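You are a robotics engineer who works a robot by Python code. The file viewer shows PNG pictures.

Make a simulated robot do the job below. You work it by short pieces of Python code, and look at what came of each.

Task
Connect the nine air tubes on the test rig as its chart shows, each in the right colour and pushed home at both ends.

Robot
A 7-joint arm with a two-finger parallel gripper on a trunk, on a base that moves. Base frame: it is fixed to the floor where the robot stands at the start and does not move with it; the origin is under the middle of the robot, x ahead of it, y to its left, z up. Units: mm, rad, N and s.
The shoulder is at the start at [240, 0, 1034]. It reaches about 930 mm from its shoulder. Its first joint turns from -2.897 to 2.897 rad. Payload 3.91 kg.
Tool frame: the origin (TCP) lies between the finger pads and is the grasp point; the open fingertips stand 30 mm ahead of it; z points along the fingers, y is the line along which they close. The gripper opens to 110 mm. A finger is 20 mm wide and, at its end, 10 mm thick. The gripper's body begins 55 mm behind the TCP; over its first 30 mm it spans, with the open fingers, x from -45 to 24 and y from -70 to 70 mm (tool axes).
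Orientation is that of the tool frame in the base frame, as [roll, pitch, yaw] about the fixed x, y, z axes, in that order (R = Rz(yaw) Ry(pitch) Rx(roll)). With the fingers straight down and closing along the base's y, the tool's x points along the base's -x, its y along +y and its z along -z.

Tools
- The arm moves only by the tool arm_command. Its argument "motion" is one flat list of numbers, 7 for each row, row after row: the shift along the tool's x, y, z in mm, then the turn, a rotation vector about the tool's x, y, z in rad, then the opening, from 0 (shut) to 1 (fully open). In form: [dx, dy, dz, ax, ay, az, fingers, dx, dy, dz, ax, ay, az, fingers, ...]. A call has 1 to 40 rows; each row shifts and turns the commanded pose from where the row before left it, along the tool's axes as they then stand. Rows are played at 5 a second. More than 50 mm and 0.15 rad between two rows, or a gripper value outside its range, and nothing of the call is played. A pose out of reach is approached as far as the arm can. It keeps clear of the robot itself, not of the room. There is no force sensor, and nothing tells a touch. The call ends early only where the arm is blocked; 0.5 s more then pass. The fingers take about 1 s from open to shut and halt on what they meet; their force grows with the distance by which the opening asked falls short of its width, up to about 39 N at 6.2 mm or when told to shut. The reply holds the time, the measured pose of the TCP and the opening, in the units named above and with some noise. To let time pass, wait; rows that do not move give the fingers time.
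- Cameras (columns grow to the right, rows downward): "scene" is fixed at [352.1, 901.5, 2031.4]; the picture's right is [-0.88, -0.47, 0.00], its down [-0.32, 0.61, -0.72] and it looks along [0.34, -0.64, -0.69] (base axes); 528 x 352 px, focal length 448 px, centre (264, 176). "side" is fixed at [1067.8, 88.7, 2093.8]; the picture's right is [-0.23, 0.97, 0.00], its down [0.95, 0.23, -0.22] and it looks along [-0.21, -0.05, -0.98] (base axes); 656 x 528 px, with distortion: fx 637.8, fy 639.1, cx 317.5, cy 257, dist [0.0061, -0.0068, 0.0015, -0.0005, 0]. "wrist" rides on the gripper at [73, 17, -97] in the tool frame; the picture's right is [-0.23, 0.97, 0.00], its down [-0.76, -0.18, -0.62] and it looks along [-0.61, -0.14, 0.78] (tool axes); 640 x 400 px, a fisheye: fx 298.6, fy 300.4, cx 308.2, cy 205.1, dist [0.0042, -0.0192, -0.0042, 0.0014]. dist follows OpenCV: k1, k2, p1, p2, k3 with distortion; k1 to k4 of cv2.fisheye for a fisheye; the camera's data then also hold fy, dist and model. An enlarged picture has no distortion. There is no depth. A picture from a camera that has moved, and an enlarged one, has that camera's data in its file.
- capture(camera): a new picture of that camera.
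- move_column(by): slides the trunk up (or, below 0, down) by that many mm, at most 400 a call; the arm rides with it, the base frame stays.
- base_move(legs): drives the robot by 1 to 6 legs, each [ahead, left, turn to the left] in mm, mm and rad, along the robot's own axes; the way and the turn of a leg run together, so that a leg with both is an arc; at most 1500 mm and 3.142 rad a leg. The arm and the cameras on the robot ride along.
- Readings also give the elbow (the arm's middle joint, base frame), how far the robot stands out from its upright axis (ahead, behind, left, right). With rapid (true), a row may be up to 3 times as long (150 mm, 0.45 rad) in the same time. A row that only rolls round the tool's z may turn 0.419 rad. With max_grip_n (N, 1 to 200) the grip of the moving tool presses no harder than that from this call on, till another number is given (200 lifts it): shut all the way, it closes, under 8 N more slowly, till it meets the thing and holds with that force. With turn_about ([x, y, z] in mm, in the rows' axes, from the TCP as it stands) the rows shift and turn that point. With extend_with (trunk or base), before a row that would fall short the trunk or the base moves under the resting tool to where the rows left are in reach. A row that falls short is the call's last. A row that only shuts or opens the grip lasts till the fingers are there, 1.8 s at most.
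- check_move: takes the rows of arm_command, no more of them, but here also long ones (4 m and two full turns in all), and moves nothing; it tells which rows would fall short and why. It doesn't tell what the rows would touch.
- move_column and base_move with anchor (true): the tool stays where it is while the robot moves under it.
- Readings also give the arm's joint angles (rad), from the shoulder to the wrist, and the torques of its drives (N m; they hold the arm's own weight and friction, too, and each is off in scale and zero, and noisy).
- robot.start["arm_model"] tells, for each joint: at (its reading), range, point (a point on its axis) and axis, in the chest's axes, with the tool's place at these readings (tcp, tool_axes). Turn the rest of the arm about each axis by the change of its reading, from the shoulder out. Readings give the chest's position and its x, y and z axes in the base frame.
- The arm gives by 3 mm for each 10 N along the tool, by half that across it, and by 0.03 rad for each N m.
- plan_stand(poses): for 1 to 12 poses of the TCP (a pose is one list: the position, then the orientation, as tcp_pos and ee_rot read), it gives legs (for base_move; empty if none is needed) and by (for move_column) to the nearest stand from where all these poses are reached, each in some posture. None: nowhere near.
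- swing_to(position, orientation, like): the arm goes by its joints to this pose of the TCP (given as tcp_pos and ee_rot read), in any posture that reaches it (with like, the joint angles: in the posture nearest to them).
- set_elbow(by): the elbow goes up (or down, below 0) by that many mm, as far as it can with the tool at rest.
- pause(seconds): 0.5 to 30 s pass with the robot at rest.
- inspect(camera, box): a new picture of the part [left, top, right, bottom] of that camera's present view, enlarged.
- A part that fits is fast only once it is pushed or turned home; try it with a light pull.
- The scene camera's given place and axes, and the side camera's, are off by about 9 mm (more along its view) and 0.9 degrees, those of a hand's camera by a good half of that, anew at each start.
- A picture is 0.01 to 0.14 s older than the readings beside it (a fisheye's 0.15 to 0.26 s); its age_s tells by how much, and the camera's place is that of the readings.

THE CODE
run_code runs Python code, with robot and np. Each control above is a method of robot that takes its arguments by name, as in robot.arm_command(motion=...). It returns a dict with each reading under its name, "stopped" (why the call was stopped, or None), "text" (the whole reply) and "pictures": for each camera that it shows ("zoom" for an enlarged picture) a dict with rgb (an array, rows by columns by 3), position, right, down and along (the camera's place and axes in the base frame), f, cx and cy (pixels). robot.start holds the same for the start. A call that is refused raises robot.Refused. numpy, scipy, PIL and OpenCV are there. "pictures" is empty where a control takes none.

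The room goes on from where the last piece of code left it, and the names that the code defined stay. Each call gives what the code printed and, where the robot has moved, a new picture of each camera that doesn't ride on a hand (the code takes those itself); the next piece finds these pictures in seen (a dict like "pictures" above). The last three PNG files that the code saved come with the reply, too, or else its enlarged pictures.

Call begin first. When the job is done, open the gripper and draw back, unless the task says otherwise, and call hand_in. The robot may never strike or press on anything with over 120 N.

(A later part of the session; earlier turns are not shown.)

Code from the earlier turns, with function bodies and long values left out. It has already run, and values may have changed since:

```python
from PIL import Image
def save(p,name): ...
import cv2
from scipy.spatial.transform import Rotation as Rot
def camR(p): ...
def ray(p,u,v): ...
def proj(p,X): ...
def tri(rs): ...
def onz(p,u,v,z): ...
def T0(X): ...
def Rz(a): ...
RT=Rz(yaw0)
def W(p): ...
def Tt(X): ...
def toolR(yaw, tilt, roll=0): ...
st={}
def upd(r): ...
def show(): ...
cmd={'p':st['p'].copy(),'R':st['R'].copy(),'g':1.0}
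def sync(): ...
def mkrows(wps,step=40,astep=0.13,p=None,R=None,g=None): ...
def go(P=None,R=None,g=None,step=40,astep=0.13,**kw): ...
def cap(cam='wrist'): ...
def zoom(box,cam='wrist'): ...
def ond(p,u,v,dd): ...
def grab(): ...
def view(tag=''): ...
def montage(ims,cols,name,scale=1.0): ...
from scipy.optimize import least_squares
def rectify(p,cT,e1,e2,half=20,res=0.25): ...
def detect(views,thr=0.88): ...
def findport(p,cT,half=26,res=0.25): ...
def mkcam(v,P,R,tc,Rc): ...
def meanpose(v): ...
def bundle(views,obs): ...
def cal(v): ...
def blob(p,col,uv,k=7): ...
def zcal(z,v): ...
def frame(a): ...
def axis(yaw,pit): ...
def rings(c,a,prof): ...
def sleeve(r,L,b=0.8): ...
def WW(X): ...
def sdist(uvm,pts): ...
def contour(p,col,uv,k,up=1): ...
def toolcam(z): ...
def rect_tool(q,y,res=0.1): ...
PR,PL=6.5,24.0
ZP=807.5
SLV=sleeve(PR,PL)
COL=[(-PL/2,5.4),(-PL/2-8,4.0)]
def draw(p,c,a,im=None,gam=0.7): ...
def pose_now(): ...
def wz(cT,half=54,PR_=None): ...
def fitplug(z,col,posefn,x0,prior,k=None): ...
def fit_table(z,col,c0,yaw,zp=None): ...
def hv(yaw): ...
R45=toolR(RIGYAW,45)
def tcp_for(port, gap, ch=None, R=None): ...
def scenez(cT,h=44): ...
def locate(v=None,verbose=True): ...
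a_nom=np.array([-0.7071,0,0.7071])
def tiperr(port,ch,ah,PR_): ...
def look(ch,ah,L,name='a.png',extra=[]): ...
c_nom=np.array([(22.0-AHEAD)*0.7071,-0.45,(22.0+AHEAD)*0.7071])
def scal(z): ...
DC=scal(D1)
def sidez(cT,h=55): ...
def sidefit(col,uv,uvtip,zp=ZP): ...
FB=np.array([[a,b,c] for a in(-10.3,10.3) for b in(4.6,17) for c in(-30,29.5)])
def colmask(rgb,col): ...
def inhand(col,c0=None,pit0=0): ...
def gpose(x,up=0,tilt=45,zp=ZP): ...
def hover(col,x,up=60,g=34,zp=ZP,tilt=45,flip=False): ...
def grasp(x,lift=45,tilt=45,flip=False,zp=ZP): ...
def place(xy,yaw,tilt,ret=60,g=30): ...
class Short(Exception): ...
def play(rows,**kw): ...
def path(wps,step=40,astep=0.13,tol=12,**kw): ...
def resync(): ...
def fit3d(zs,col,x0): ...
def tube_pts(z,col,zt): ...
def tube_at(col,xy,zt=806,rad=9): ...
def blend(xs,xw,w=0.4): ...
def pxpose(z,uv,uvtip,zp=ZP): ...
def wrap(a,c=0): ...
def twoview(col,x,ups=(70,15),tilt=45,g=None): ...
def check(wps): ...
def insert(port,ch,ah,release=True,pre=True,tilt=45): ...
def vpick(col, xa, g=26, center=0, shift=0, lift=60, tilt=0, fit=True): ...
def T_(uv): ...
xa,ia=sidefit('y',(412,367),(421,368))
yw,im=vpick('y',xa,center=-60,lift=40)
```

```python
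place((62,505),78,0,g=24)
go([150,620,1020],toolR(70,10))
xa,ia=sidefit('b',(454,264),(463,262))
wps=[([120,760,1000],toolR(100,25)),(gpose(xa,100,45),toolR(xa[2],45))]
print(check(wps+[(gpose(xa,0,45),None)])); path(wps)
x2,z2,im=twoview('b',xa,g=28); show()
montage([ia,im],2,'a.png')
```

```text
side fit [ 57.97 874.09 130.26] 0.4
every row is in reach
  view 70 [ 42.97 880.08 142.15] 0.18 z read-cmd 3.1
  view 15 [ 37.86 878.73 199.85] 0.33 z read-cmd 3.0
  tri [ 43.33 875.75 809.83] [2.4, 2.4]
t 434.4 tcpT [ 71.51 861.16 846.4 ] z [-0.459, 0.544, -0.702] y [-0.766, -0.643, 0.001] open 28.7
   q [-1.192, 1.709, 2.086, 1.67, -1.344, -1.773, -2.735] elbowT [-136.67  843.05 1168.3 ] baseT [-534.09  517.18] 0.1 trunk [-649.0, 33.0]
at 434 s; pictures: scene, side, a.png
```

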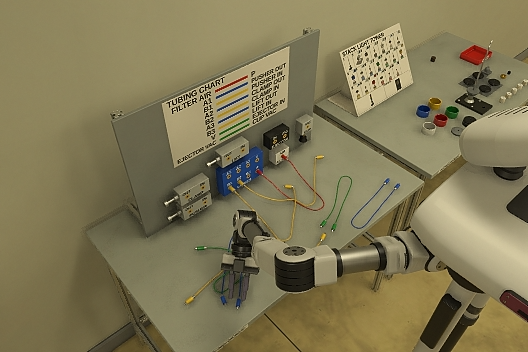

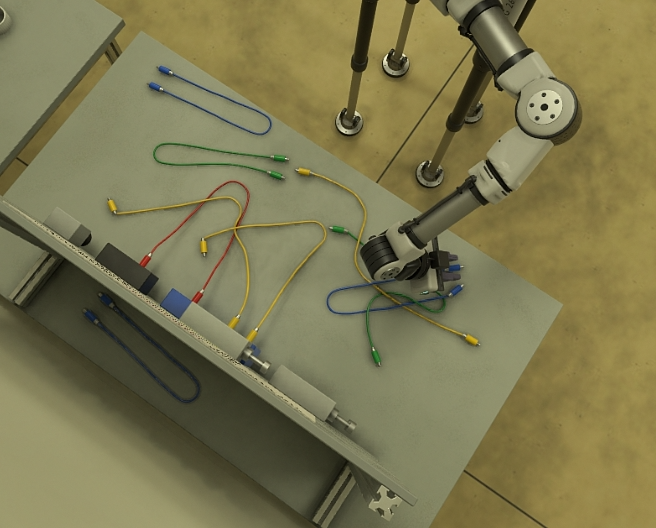

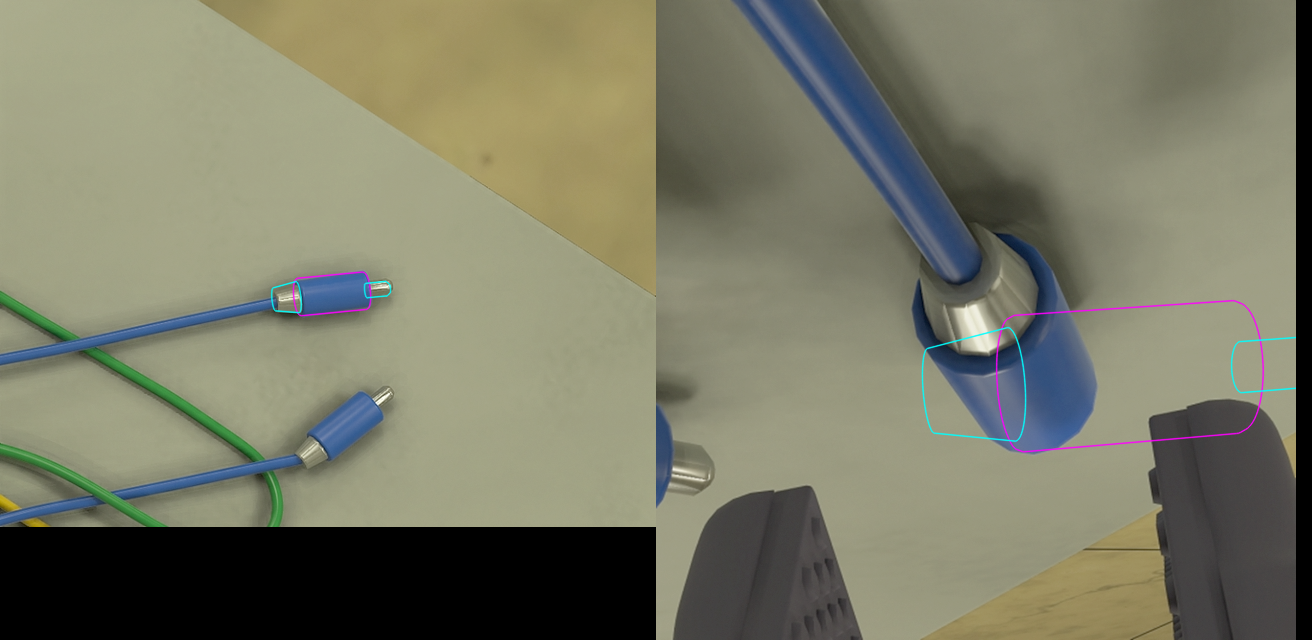

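```python
_colmask=colmask
def colmask(rgb,col):
    if col=='b':
        c=rgb.astype(int); return (c[...,2]-c[...,0]>12)&(c[...,2]>1.18*c[...,0])&(c[...,1]>c[...,0]+2)
    return _colmask(rgb,col)
TR={'on':True}
def path(wps,step=40,astep=0.13,tol=12,**kw):
    rows,p,R,g=mkrows(wps,step,astep); p_0=cmd['p'].copy()
    ok=play(rows,**kw); cmd['g']=g
    e=np.linalg.norm(st['p']-p); ea=np.linalg.norm(Rot.from_matrix(R.T@st['R']).as_rotvec())
    if not ok or e>tol or ea>0.08:
        print('pose error',(st['p']-p)@RT,round(ea,3)); sync(); show(); raise Short()
    cmd['p']=p;cmd['R']=R
    if TR['on'] and np.linalg.norm(p-p_0)>35 and p[2]>845 and e<6:
        cmd['p']=p+0.3*(st['p']-np.array([0,0,1.1])-p)
        cmd['R']=Rot.from_rotvec(0.25*Rot.from_matrix(st['R']@R.T).as_rotvec()).as_matrix()@R
    return ok
go(gpose(xa,110,45)); 
x2,z2,im=twoview('b',xa,g=28); show()
montage([ia,im],2,'a.png')
```

```text
view 70 [ 53.66 877.21 132.96] 0.74 z read-cmd 2.2
  view 15 [ 45.27 886.49 131.03] 0.32 z read-cmd 1.5
  tri [ 59.21 867.92 815.76] [0.7, 0.7]
t 438.5 tcpT [ 70.46 860.54 844.9 ] z [-0.457, 0.543, -0.705] y [-0.766, -0.643, 0.002] open 28.7
   q [-1.192, 1.714, 2.086, 1.677, -1.351, -1.773, -2.738] elbowT [-138.17  843.87 1164.6 ] baseT [-534.09  517.18] 0.1 trunk [-649.0, 33.0]
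at 438 s; pictures: scene, side, a.png
```

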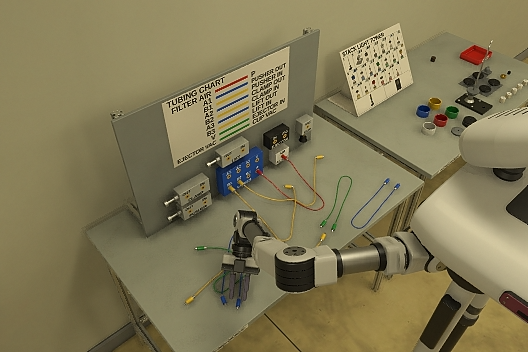

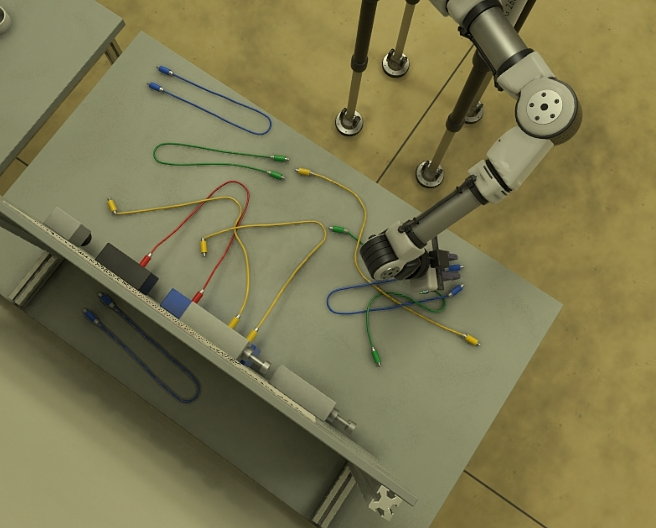

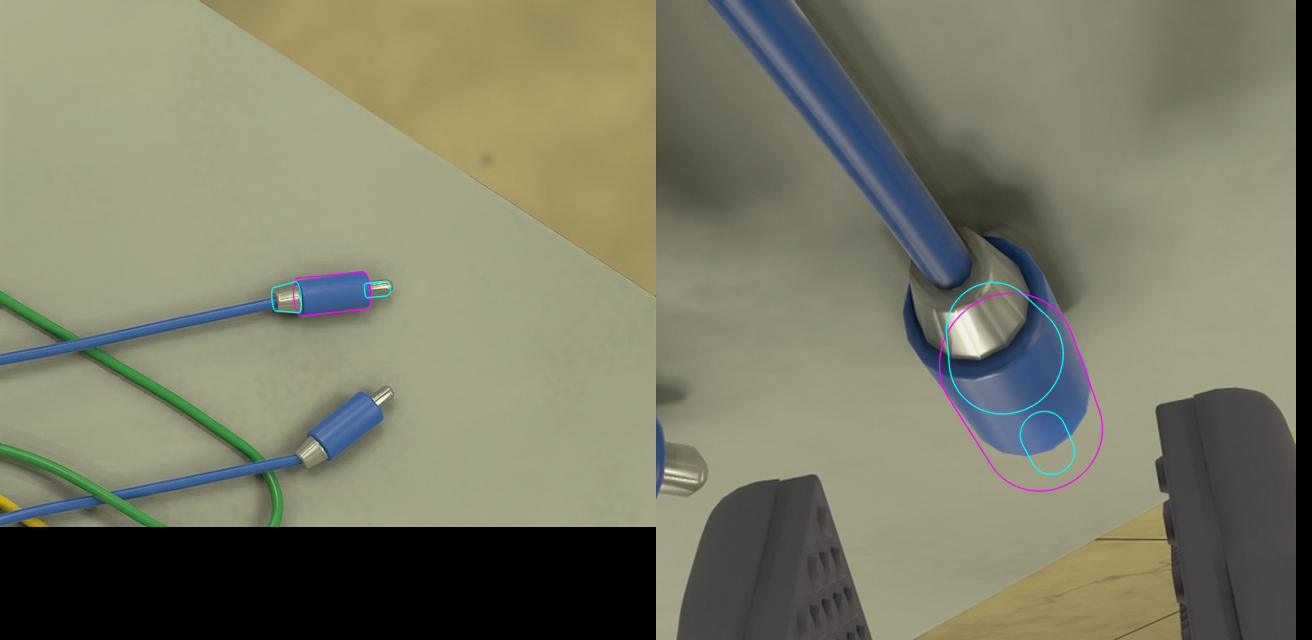

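```python
def fitplug(z,col,posefn,x0,prior,k=None):
    c,a=posefn(np.array(x0,float)); dist=np.linalg.norm(W(c)-z['position']); pxmm=z['f']/dist
    pts=contour(z,col,proj(z,W(c)),k or max(3,6.5*pxmm)); pts=pts[::max(1,len(pts)//250)]
    x=np.array(x0,float); x0=x.copy(); prior=np.array(prior,float)
    def f1(x):
        d=sdist(proj(z,WW(rings(*posefn(x),SLV))),pts)/pxmm
        return np.r_[np.where(d>0,np.sqrt(np.log1p(d**2)),0.05*d)/0.3,(x-x0)/prior*[1,1,4]]
    x=least_squares(f1,x,x_scale=prior).x
    for fs in (0.5,0.15):
        c,a=posefn(x)
        occ=sdist(proj(z,WW(rings(c,a,COL+[(-PL/2-14,2.2)]))),pts)<1.0*pxmm
        if not (z['position']-W(c))@(RT@a)<-PL/2: occ[:]=False
        occ|=sdist(proj(z,WW(rings(c,a,SLV))),pts)/pxmm<-1.5
        def f(x):
            d=sdist(proj(z,WW(rings(*posefn(x),SLV))),pts[~occ])/pxmm
            return np.r_[np.sign(d)*fs*np.sqrt(np.log1p((d/fs)**2))/0.3,(x-x0)/prior*[1,1,4]]
        x=least_squares(f,x,x_scale=prior).x
    d=sdist(proj(z,WW(rings(*posefn(x),SLV))),pts)/pxmm
    return x,float(np.mean(np.abs(d)<0.3)),pts
def twoview(col,x,ups=(70,15),tilt=45,g=None):
    rs=[];xs=[];ims=[]
    go(gpose(x,ups[0],tilt),toolR(x[2],tilt),None if g is None else g/110,step=20)
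    TR['on']=False
    try:
        for up in ups:
            go(gpose(x,up,tilt),step=20); upd(robot.pause(seconds=0.5))
            z=wz([x[0],x[1],ZP],PR_=(cmd['p']+[0,0,1.1],cmd['R'])); x1,q,im=fit_table(z,col,x[:2],x[2]); xs.append(x1); ims.append(im)
            d=W([x1[0],x1[1],ZP])-z['position']; rs.append((z['position'],d/np.linalg.norm(d))); print('  view',up,x1,round(q,2),'z read-cmd',round(st['p'][2]-cmd['p'][2],1))
    finally: TR['on']=True
    X,e=tri(rs); X=Tt(X); print('  tri',X,e)
    zp=ZP+0.75*np.clip(X[2]-ZP,-3,4); o,d=rs[-1]; Y=Tt(o+d*(zp-o[2])/d[2])
    return np.r_[Y[:2],np.mean([k[2] for k in xs])],zp,np.hstack(ims)
go(gpose(xa,110,45)); 
x2,z2,im=twoview('b',xa,g=28); print(x2,z2)
Image.fromarray(im).save('a.png')
```

```text
view 70 [ 50.27 880.01 132.61] 0.37 z read-cmd 2.5
  view 15 [ 45.12 886.55 132.03] 0.32 z read-cmd 1.4
  tri [ 54.44 873.67 813.13] [0.2, 0.2]
[ 50.   879.61 132.32] 810.5
at 443 s; pictures: scene, side, a.png
```

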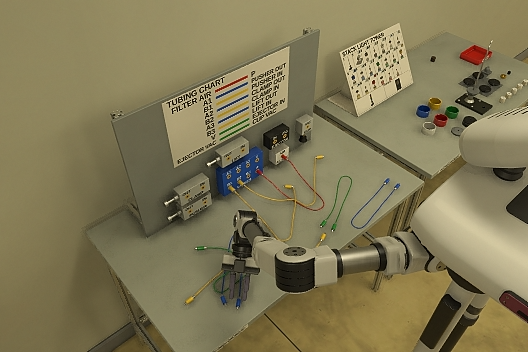

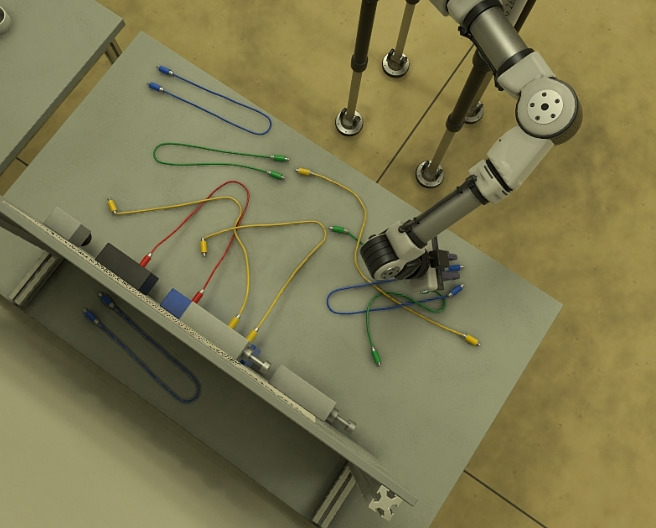

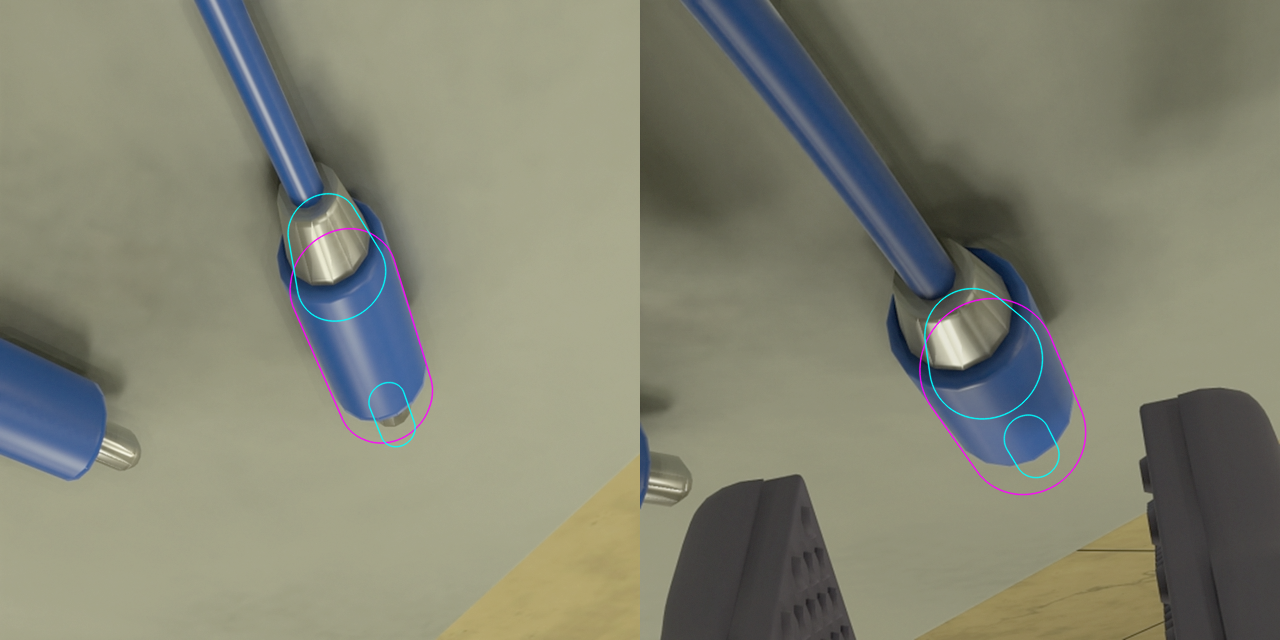

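```python
def fitplug(z,col,posefn,x0,prior,k=None):
    c,a=posefn(np.array(x0,float)); dist=np.linalg.norm(W(c)-z['position']); pxmm=z['f']/dist
    pts=contour(z,col,proj(z,W(c)),k or max(3,6.5*pxmm)); pts=pts[::max(1,len(pts)//250)]
    x=np.array(x0,float); x0=x.copy(); prior=np.array(prior,float)
    u=proj(z,W(c+5*a))-proj(z,W(c)); u/=np.linalg.norm(u); s=pts@u; rear=s<s.min()+0.5*(s.max()-s.min())
    for fs in (3,0.6,0.15):
        def f(x):
            d=sdist(proj(z,WW(rings(*posefn(x),SLV))),pts)/pxmm
            r=np.sign(d)*fs*np.sqrt(np.log1p((d/fs)**2)); r2=np.sign(d)*0.1*np.sqrt(np.log1p((d/0.1)**2))
            return np.r_[np.where(rear&(d<0),r2*(0.2 if fs>1 else 0.7),r)/0.3,(x-x0)/prior*[1,1,4]]
        x=least_squares(f,x,x_scale=prior).x
    d=sdist(proj(z,WW(rings(*posefn(x),SLV))),pts)/pxmm
    return x,float(np.mean(np.abs(d)<0.3)),pts
go(gpose(xa,110,45)); 
x2,z2,im=twoview('b',xa,g=28); print(x2,z2)
Image.fromarray(im).save('a.png')
```

```text
view 70 [ 53.78 877.59 132.66] 0.75 z read-cmd 0.2
  view 15 [ 53.12 878.3  132.55] 0.66 z read-cmd 0.5
  tri [ 54.26 876.76 808.23] [0.1, 0.1]
[ 53.93 877.12 132.6 ] 808.0463827197595
at 447 s; pictures: scene, side, a.png
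```

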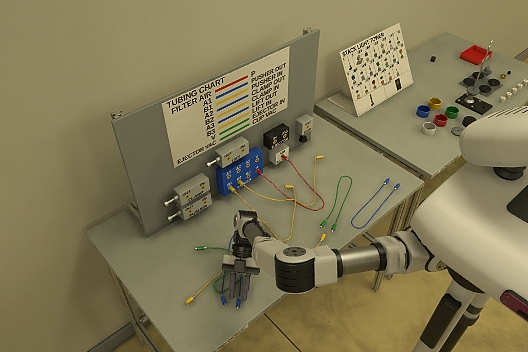

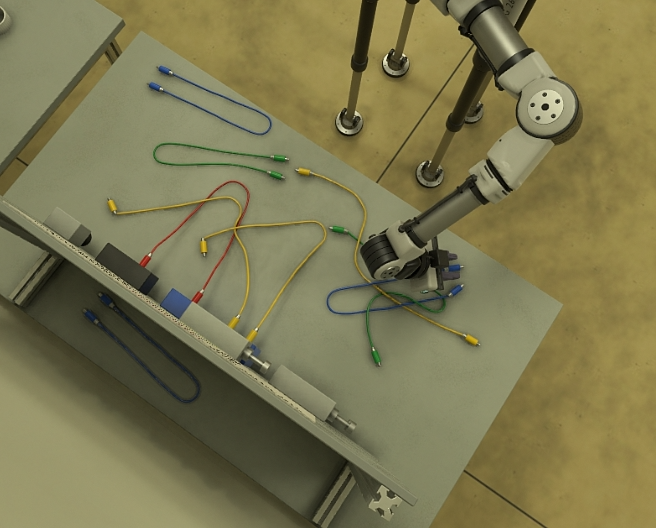

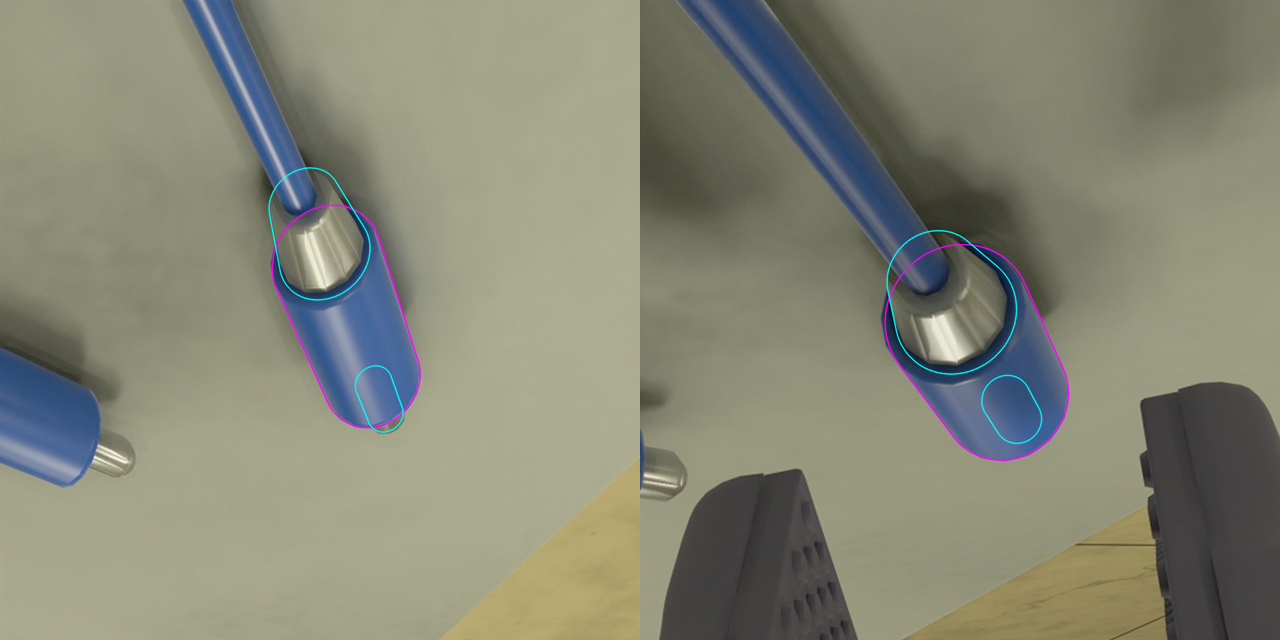

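```python
def grasp(x,lift=45,tilt=45,flip=False,zp=ZP):
    xx=np.array(x,float)+[0,0,180*flip]; TR['on']=False
    try:
        up0=min(25,cmd['p'][2]-gpose(xx,0,tilt,zp)[2])
        path([(gpose(xx,up0,tilt,zp),toolR(xx[2],tilt)),(gpose(xx,8,tilt,zp),None,None,12),(gpose(xx,0,tilt,zp),None,None,4)]); 
        go(g=0.0); upd(robot.pause(seconds=0.5)); print('opening',st['r']['opening'],'z',st['p'][2])
        if lift: go(gpose(xx,lift,tilt,zp),step=12); upd(robot.pause(seconds=0.5))
    finally: TR['on']=True
import inspect as _i
def inhand(col,c0=None,pit0=0,sda=0.3):
    c0=c_nom if c0 is None else c0
    P,R=pose_now(); z=wz(Tt(P+R@c_nom),PR_=(P,R)); up=np.array([-.7071,0,-.7071])
    def tp(x):
        ang=np.radians(45+x[2]); return c0+x[0]*a_nom+x[1]*up+[0,x[3],0],np.array([-np.cos(ang),np.radians(x[4]),np.sin(ang)])
    def fn(x):
        c,a=tp(x); return Tt(P+R@c),RT.T@R@a
    x0=np.array([0,0,pit0,0.,0.]); c,a=fn(x0); pxmm=z['f']/np.linalg.norm(W(c)-z['position'])
    m=colmask(cv2.GaussianBlur(z['rgb'].astype(np.uint8),(0,0),0.8),col).astype(np.uint8); m=cv2.morphologyEx(m,cv2.MORPH_OPEN,np.ones((3,3),np.uint8))
    pts=np.concatenate([k[:,0] for k in cv2.findContours(m,cv2.RETR_LIST,cv2.CHAIN_APPROX_NONE)[0]]).astype(float)
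    pts=pts[sdist(proj(z,P+FB@R.T),pts)>0]; x=x0.copy(); prior=np.array([sda,1.5,4,0.3,0.7])
    def dd(x,pp):
        c,a=fn(x); return sdist(proj(z,WW(rings(c,a,SLV))),pp)/pxmm, sdist(proj(z,WW(rings(c,a,COL))),pp)/pxmm
    for fs,gate in((1.0,2.2),(0.5,1.2),(0.25,0.7),(0.15,0.45)):
        c,a=fn(x); d1,d2=dd(x,pts)
        tube=sdist(proj(z,WW(rings(c,a,[(-PL/2-8,2.9),(-PL/2-25,3.5)]))),pts)<0
        cc=proj(z,W(c-12*a)); nr=(pts-cc)/np.linalg.norm(pts-cc,axis=1)[:,None]
        ms=cv2.blur(m.astype(np.float32),(3,3)); g=lambda q:ms[np.clip(q[:,1].round().astype(int),0,m.shape[0]-1),np.clip(q[:,0].round().astype(int),0,m.shape[1]-1)]
        outer=g(pts-3*nr)>g(pts+3*nr)
        s1=outer&(np.abs(d1)<gate)&~tube; s2=~outer&(np.abs(d2)<gate)&~tube&(d1<-0.2)
        if s1.sum()<20: print('in-hand: few points'); break
        p1,p2=pts[s1][::2],pts[s2][::2]
        def f(x):
            d=np.r_[dd(x,p1)[0],dd(x,p2)[1]+0.15 if len(p2) else []]
            return np.r_[np.sign(d)*fs*np.sqrt(np.log1p((d/fs)**2))/0.4,(x-x0)/prior]
        x=least_squares(f,x,x_scale=prior).x
    im=draw(z,*fn(x))
    for p_ in pts[s1][::4].astype(int): cv2.circle(im,tuple(int(k) for k in p_),1,(255,255,255),-1)
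    for p_ in pts[s2][::4].astype(int): cv2.circle(im,tuple(int(k) for k in p_),1,(0,255,0),-1)
    c,a=tp(x); dt=(c+20*a)-(c_nom+20*a_nom)
    print('in hand',x,'n',int(s1.sum()),int(s2.sum()),'tip shift fwd/left/up',np.array([dt@a_nom,dt[1],dt@up]))
    return c,a,im
_insert=insert
def insert(*a,**k):
    TR['on']=False
    try: return _insert(*a,**k)
    finally: TR['on']=True
grasp(x2,zp=z2,lift=50); ch,ah,im1=inhand('b')
path([([80,820,990],toolR(100,45),None,18),([180,690,1050],toolR(50,45),None,18),([300,680,980],toolR(20,45),None,18),([320,790,900],R45,None,15)]); upd(robot.pause(seconds=0.7)); show()
ch,ah,im2=inhand('b')
montage([im1,im2,sidez(Tt(cmd['p']+cmd['R']@ch),40)['rgb']],3,'a.png',0.8)
```

```text
opening 11.4 z 829.5
in hand [ 0.24 -0.3  -0.81  0.28  0.39] n 281 222 tip shift fwd/left/up [ 0.24  0.42 -0.02]
t 460.0 tcpT [321.03 790.39 901.3 ] z [0.707, 0.006, -0.707] y [-0.004, 1.0, 0.004] open 11.4
   q [-1.292, 1.623, 1.857, 1.609, -1.201, -0.562, -0.574] elbowT [-166.35  857.41 1149.  ] baseT [-534.09  517.18] 0.1 trunk [-649.0, 33.0]
in hand [ 0.21 -0.42 -1.09  0.21  0.63] n 257 165 tip shift fwd/left/up [ 0.21  0.43 -0.04]
at 460 s; pictures: scene, side, a.png
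```

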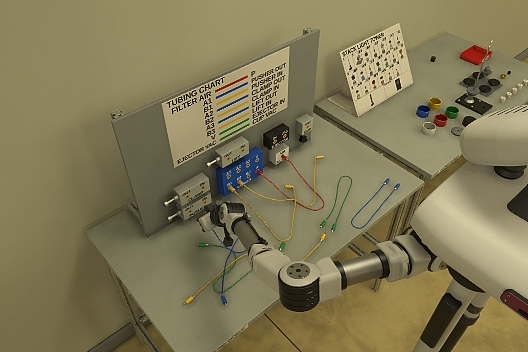

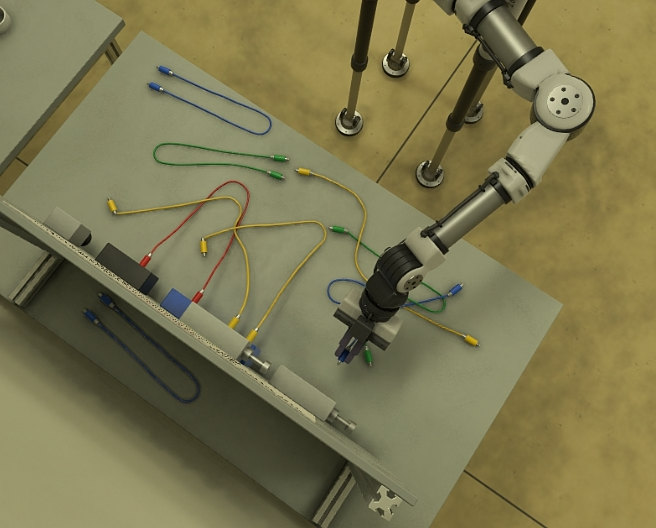

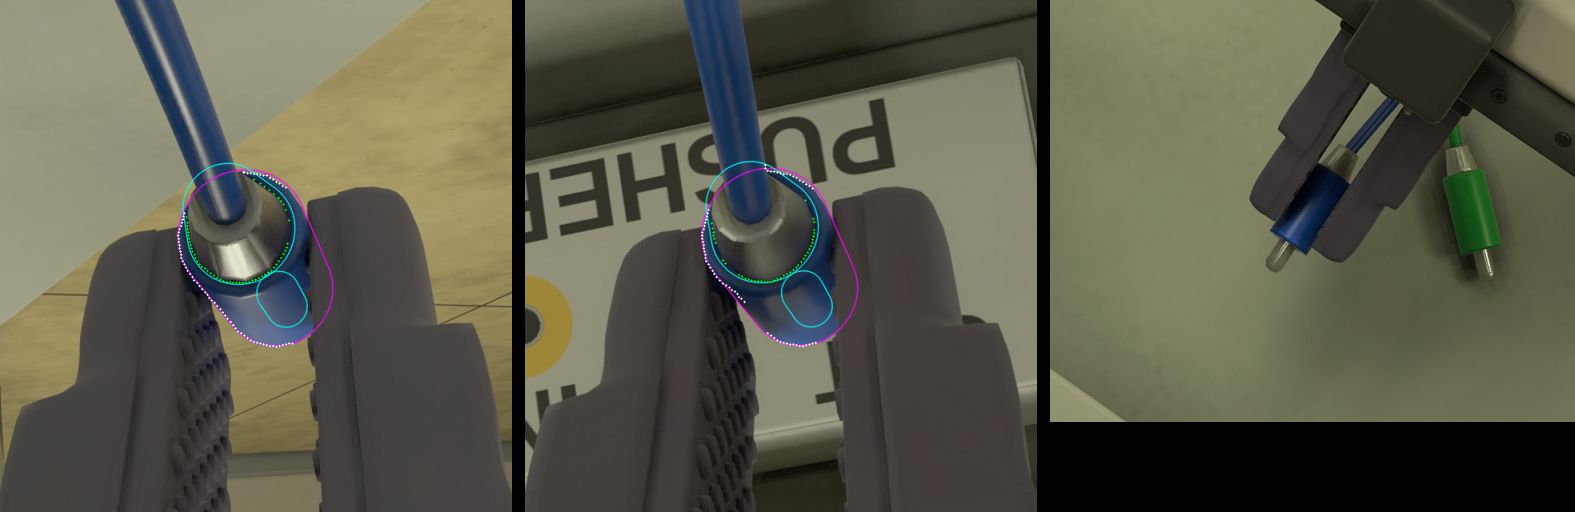

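```python
ok=insert('POUT',ch,ah); print(ok)
if ok:
    go([300,790,1000],toolR(0,30),34/110); go([200,480,1020],toolR(0,10)); save(zoom([280,170,500,400],'side'),'b.png')
```

```text
ports ['A3', 'A2', 'PIN'] res px 0.02 true-cmd [-0.15 -0.05  0.88] [ 0.1  -0.23 -0.01]
at 22 [-22.06  -0.08  -0.37]
at 4 [-4.31  0.51  0.14]
entered [3.93 0.09 0.2 ] give [ 1.96 -0.33 -1.36]
pushed [ 9.96  0.03 -0.09] give 3.866761899340056
pushed [10.01  0.03 -0.12] give 5.3
pushed [10.35 -0.03 -0.34] give 6.6
pushed [10.5   0.05 -0.69] give 7.9
True
at 477 s; pictures: scene, side, a.png, b.png
```

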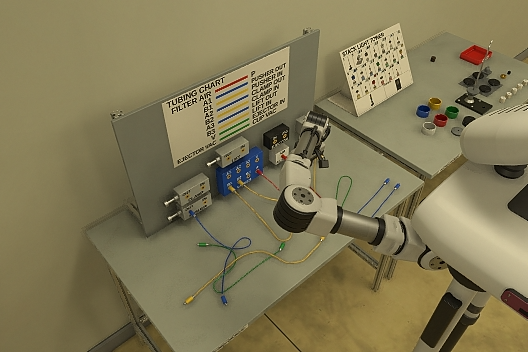

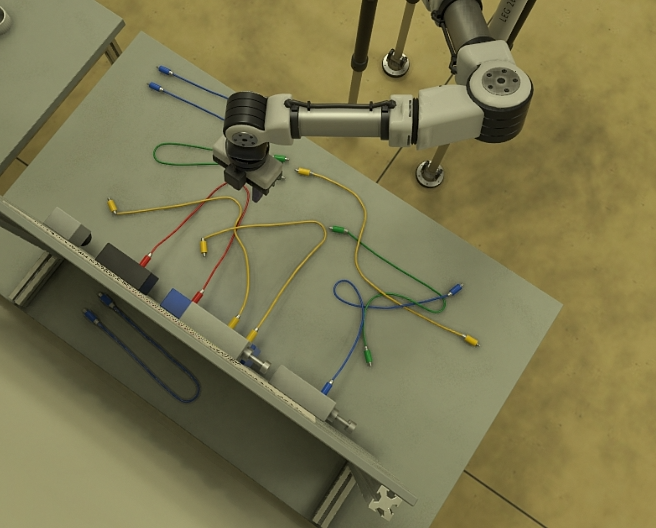

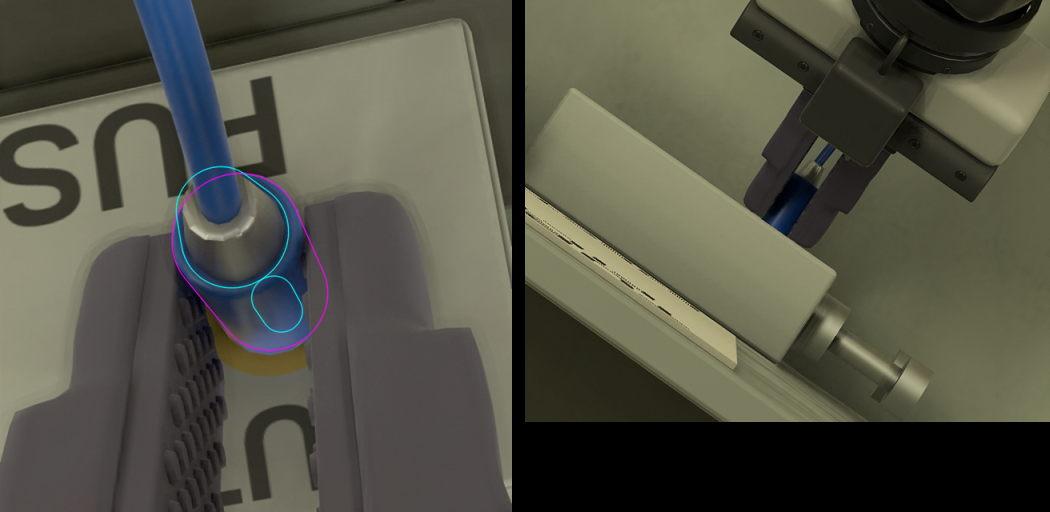

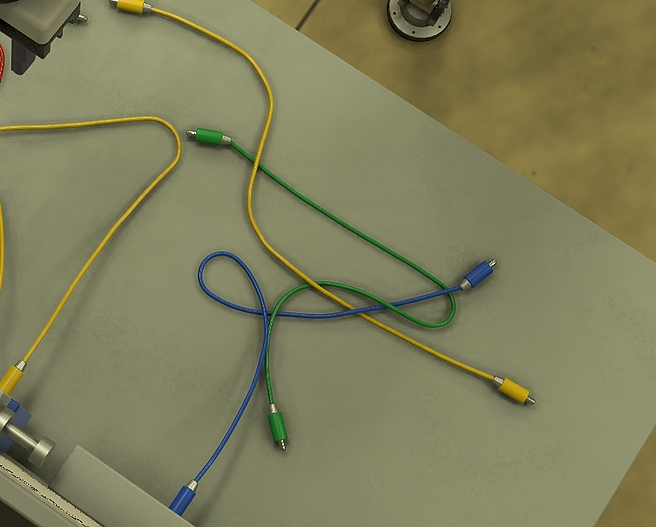

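```python
def gpose(x,up=0,tilt=45,zp=ZP):
    t=np.radians(tilt); ahead=28.5*np.sin(t)+10*np.cos(t)-7.1 if tilt>=25 else 26*np.sin(t)
    return np.array([x[0],x[1],801.2+28.5*np.cos(t)+10*np.sin(t)+up+(zp-ZP)])-ahead*hv(x[2])
AHEAD=20.1; c_nom=np.array([(22.0-AHEAD)*0.7071,-0.35,(22.0+AHEAD)*0.7071])
xa,ia=sidefit('g',(368,356),(370,365))
print(T_((340,252)),T_((345,290)),T_((360,255)))
yw,im=vpick('g',xa,center=40,lift=60,g=24); print(yw)
path([([260,770,960],toolR(yw-50,0),None,15),([200,690,930],toolR(yw-130,0),None,15),([172,665,865],toolR(yw-150,0),None,15)]); upd(robot.pause(seconds=0.5)); show()
montage([im,cap()['rgb']],2,'a.png')
```

```text
side fit [306.92 828.86  48.16] 0.51
[162.89 662.78] [222.81 716.01] [144.55 700.4 ]
wrist fit [307.01 832.22  46.98] 0.59 diff [ 0.09  3.37 -1.18]
opening 11.4 z 830.1
46.97842062145346
t 491.0 tcpT [171.12 664.02 866.1 ] z [0.001, 0.001, -1.0] y [0.973, -0.229, 0.001] open 11.4
   q [-1.208, 1.578, 1.726, 1.838, -1.536, -1.419, 1.171] elbowT [-138.16  847.73 1123.1 ] baseT [-534.09  517.18] 0.1 trunk [-644.0, 38.0]
at 491 s; pictures: scene, side, a.png
```

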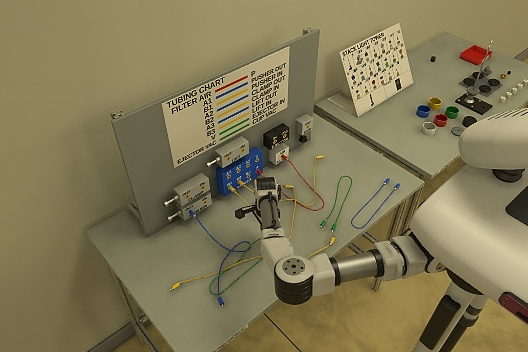

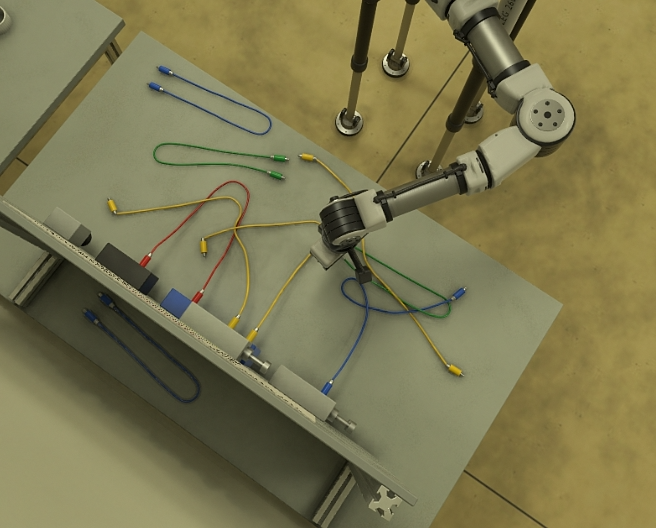

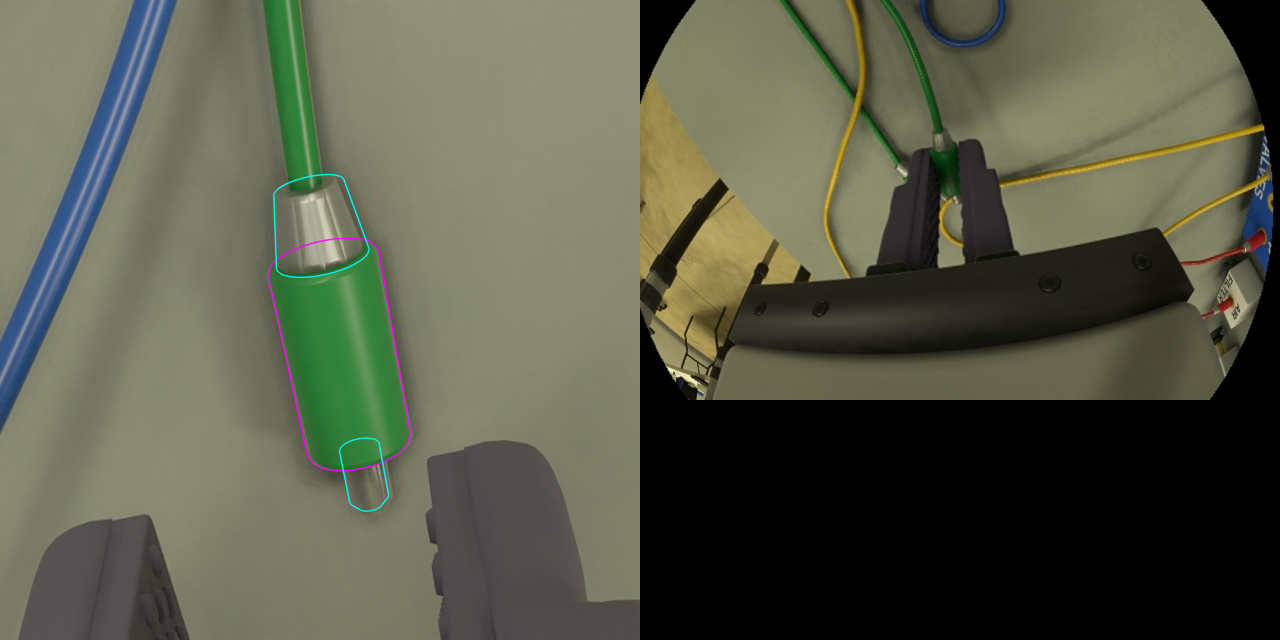

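```python
place((176,665),-103,0,g=24)
go([250,800,1020],toolR(-80,0))
save(zoom([280,140,500,400],'side'),'b.png')
xa,ia=sidefit('y',(307,157),(298,155)); Image.fromarray(ia).save('a.png')
```

```text
side fit [ 31.48 489.   -67.78] 0.72
at 496 s; pictures: scene, side, b.png, a.png
```

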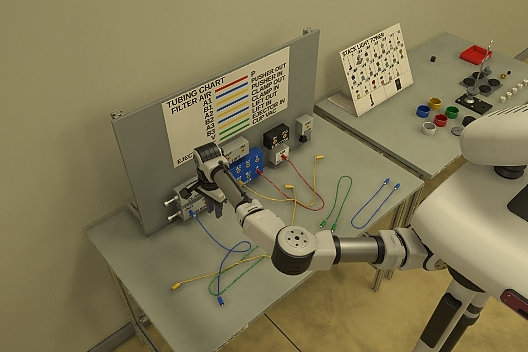

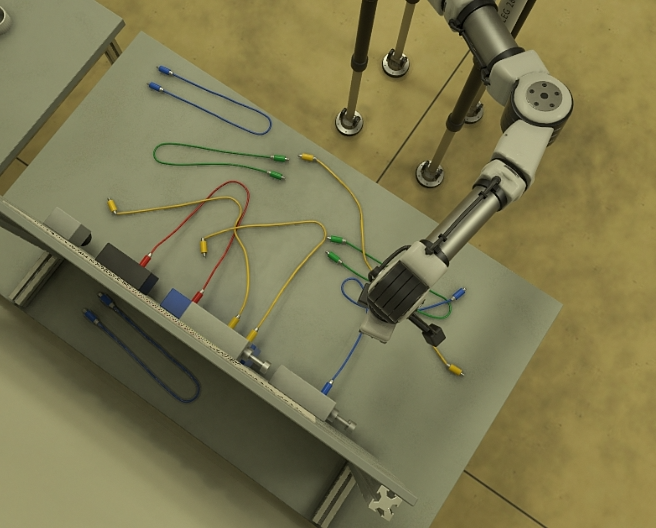

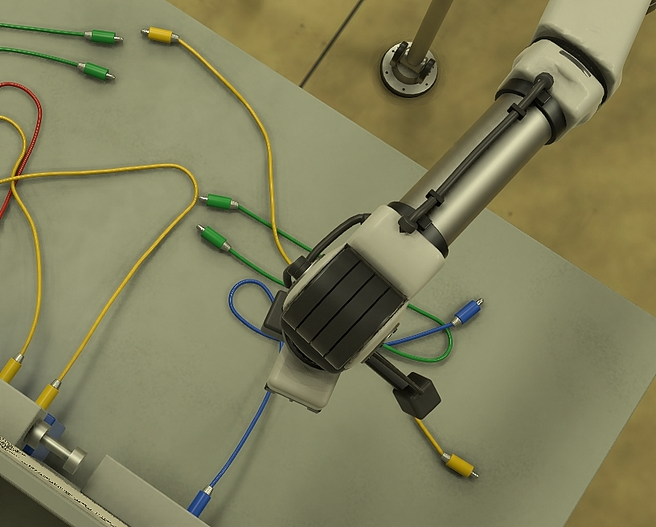

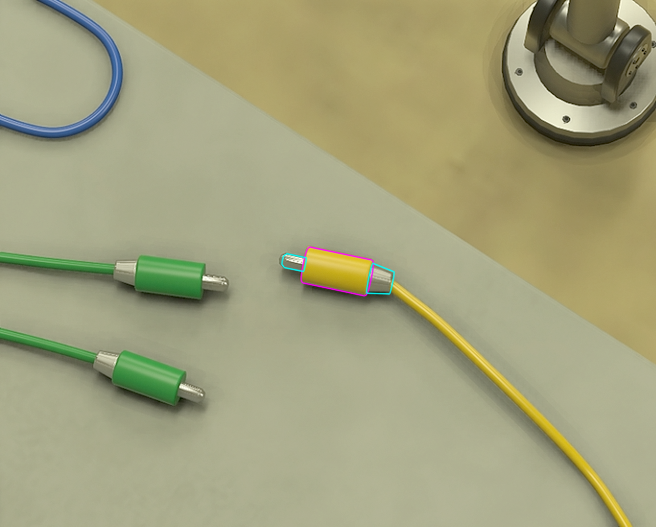

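```python
wps=[([120,620,1000],toolR(-68,30)),(gpose(xa,100,45),toolR(xa[2],45))]
print(check(wps+[(gpose(xa,0,45),None)])); path(wps)
x2,z2,im=twoview('y',xa,g=30); print(x2,z2); show()
Image.fromarray(im).save('a.png')
```

```text
every row is in reach
  view 70 [ 29.4  487.36 -68.5 ] 0.67 z read-cmd 0.9
  view 15 [ 30.   486.33 -68.33] 0.51 z read-cmd 1.1
  tri [ 29.25 488.52 808.4 ] [0.2, 0.2]
[ 29.55 488.   -68.41] 808.1755598389364
t 501.7 tcpT [ 23.87 506.93 844.5 ] z [0.272, -0.654, -0.706] y [0.924, 0.383, 0.001] open 29.3
   q [-1.78, 1.145, 1.948, 2.396, -1.44, -0.97, 0.623] elbowT [-331.6   841.12  983.6 ] baseT [-534.09  517.18] 0.1 trunk [-655.0, 27.0]
at 502 s; pictures: scene, side, a.png
```

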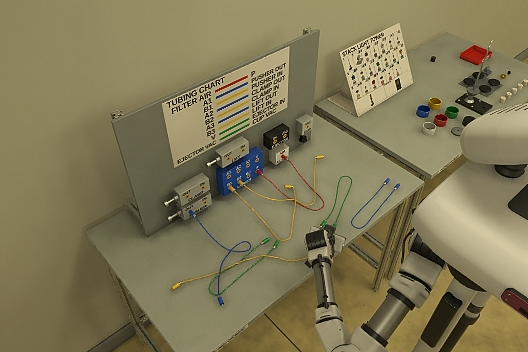

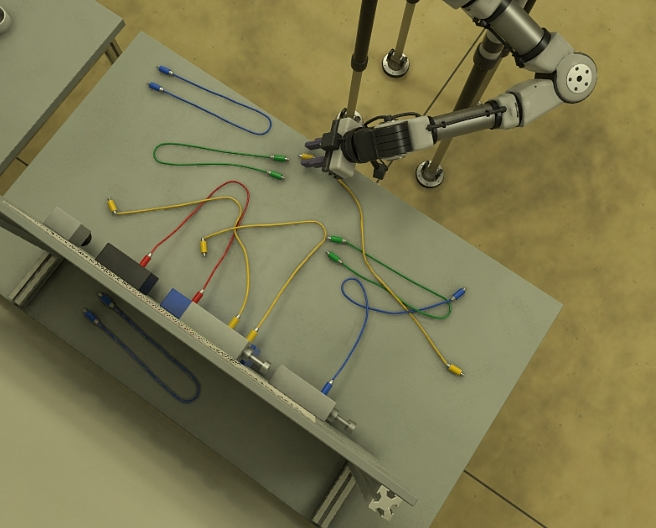

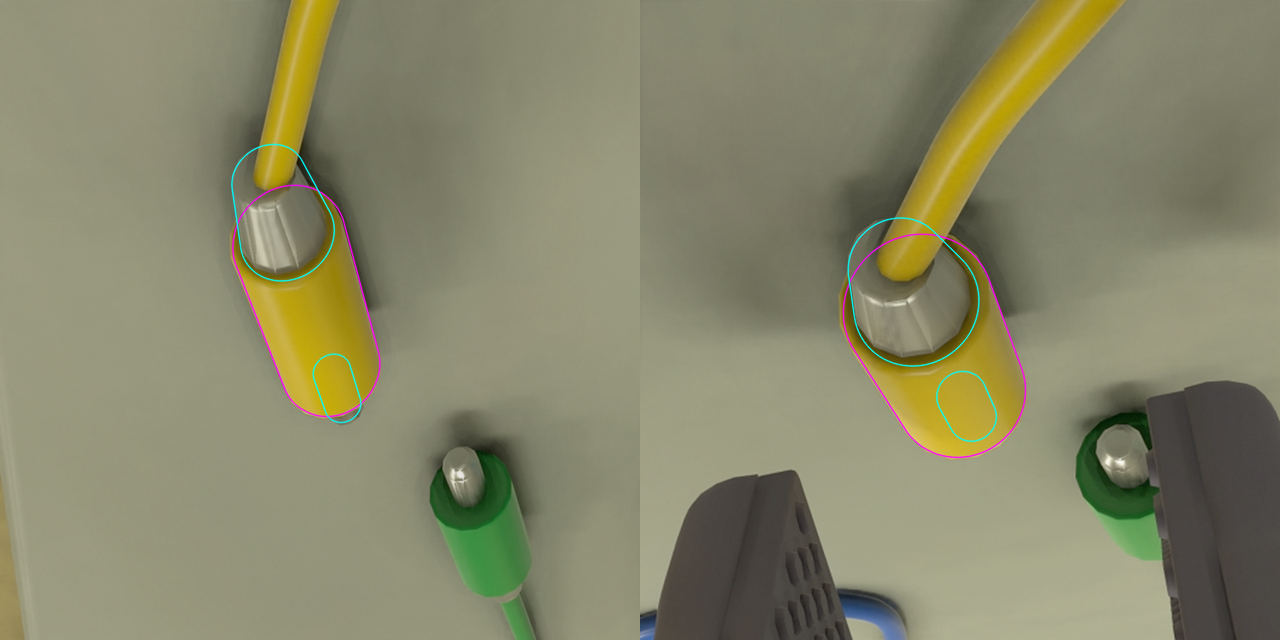

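```python
grasp(x2,zp=z2,lift=50); ch,ah,im1=inhand('y')
path([([100,570,1000],toolR(-60,45),None,18),([220,690,1120],toolR(-45,45),None,18),([310,650,1040],toolR(-30,45),None,18),([320,570,950],toolR(-10,45),None,15),([325,534,900],R45,None,15)]); upd(robot.pause(seconds=0.7)); show()
ch2,ah2,im2=inhand('y')
montage([im1,im2,sidez(Tt(cmd['p']+cmd['R']@ch),40)['rgb']],3,'a.png',0.8)
```

```text
opening 11.2 z 829.3
in hand [ 0.09 -0.16 -1.18  0.04  0.89] n 253 119 tip shift fwd/left/up [0.09 0.36 0.25]
t 516.1 tcpT [324.19 534.62 900.2 ] z [0.703, 0.003, -0.712] y [-0.002, 1.0, 0.002] open 11.2
   q [-0.977, 1.367, 1.641, 1.869, -0.693, -1.114, -1.059] elbowT [ -71.09  793.79 1057.2 ] baseT [-534.09  517.18] 0.1 trunk [-645.0, 37.0]
in hand [ 0.13 -0.3  -0.89 -0.18  1.35] n 246 130 tip shift fwd/left/up [0.12 0.29 0.01]
at 516 s; pictures: scene, side, a.png
```

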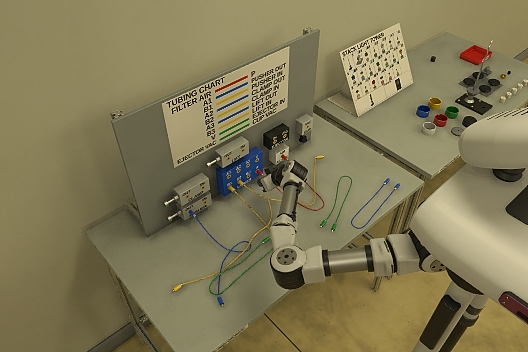

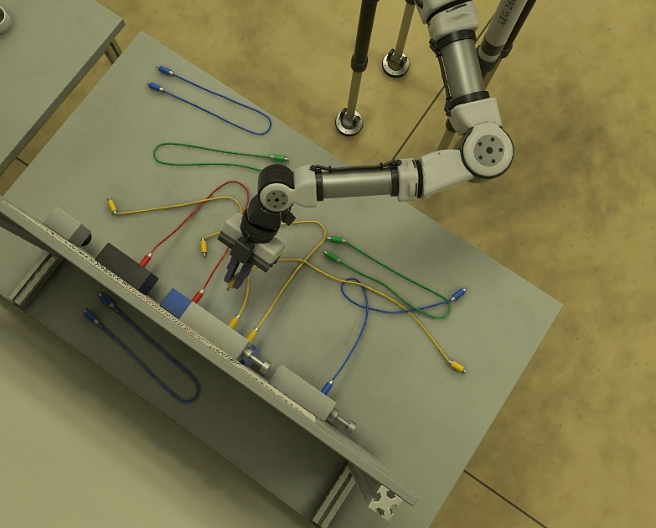

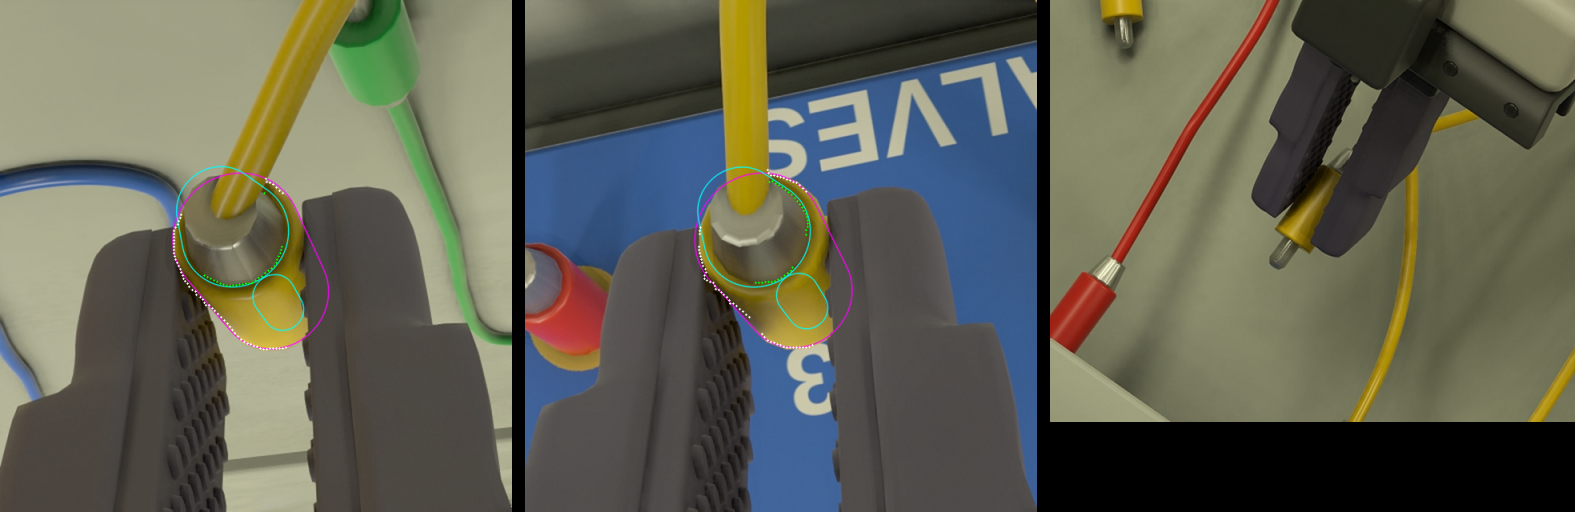

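```python
ok=insert('B3',ch2,ah2); print(ok)
if ok:
    go([300,534,1000],toolR(0,30),34/110); go([200,330,1020],toolR(0,10)); save(zoom([280,200,500,400],'side'),'b.png')
```

```text
ports ['PIN', 'CIN', 'COUT'] res px 0.07 true-cmd [ 1.68 -0.72  0.11] [0.07 0.09 0.15]
at 22 [-20.36  -0.65  -1.35]
at 4 [-4.43 -0.13 -0.58]
entered [ 3.25  0.21 -0.01] give [2.64 0.53 0.07]
pushed [10.19  0.36 -0.42] give 3.6208094759459293
pushed [10.39  0.38 -0.58] give 5.0
pushed [10.65  0.33 -0.62] give 6.3
pushed [10.55  0.38 -0.74] give 7.9
True
at 532 s; pictures: scene, side, a.png, b.png
```

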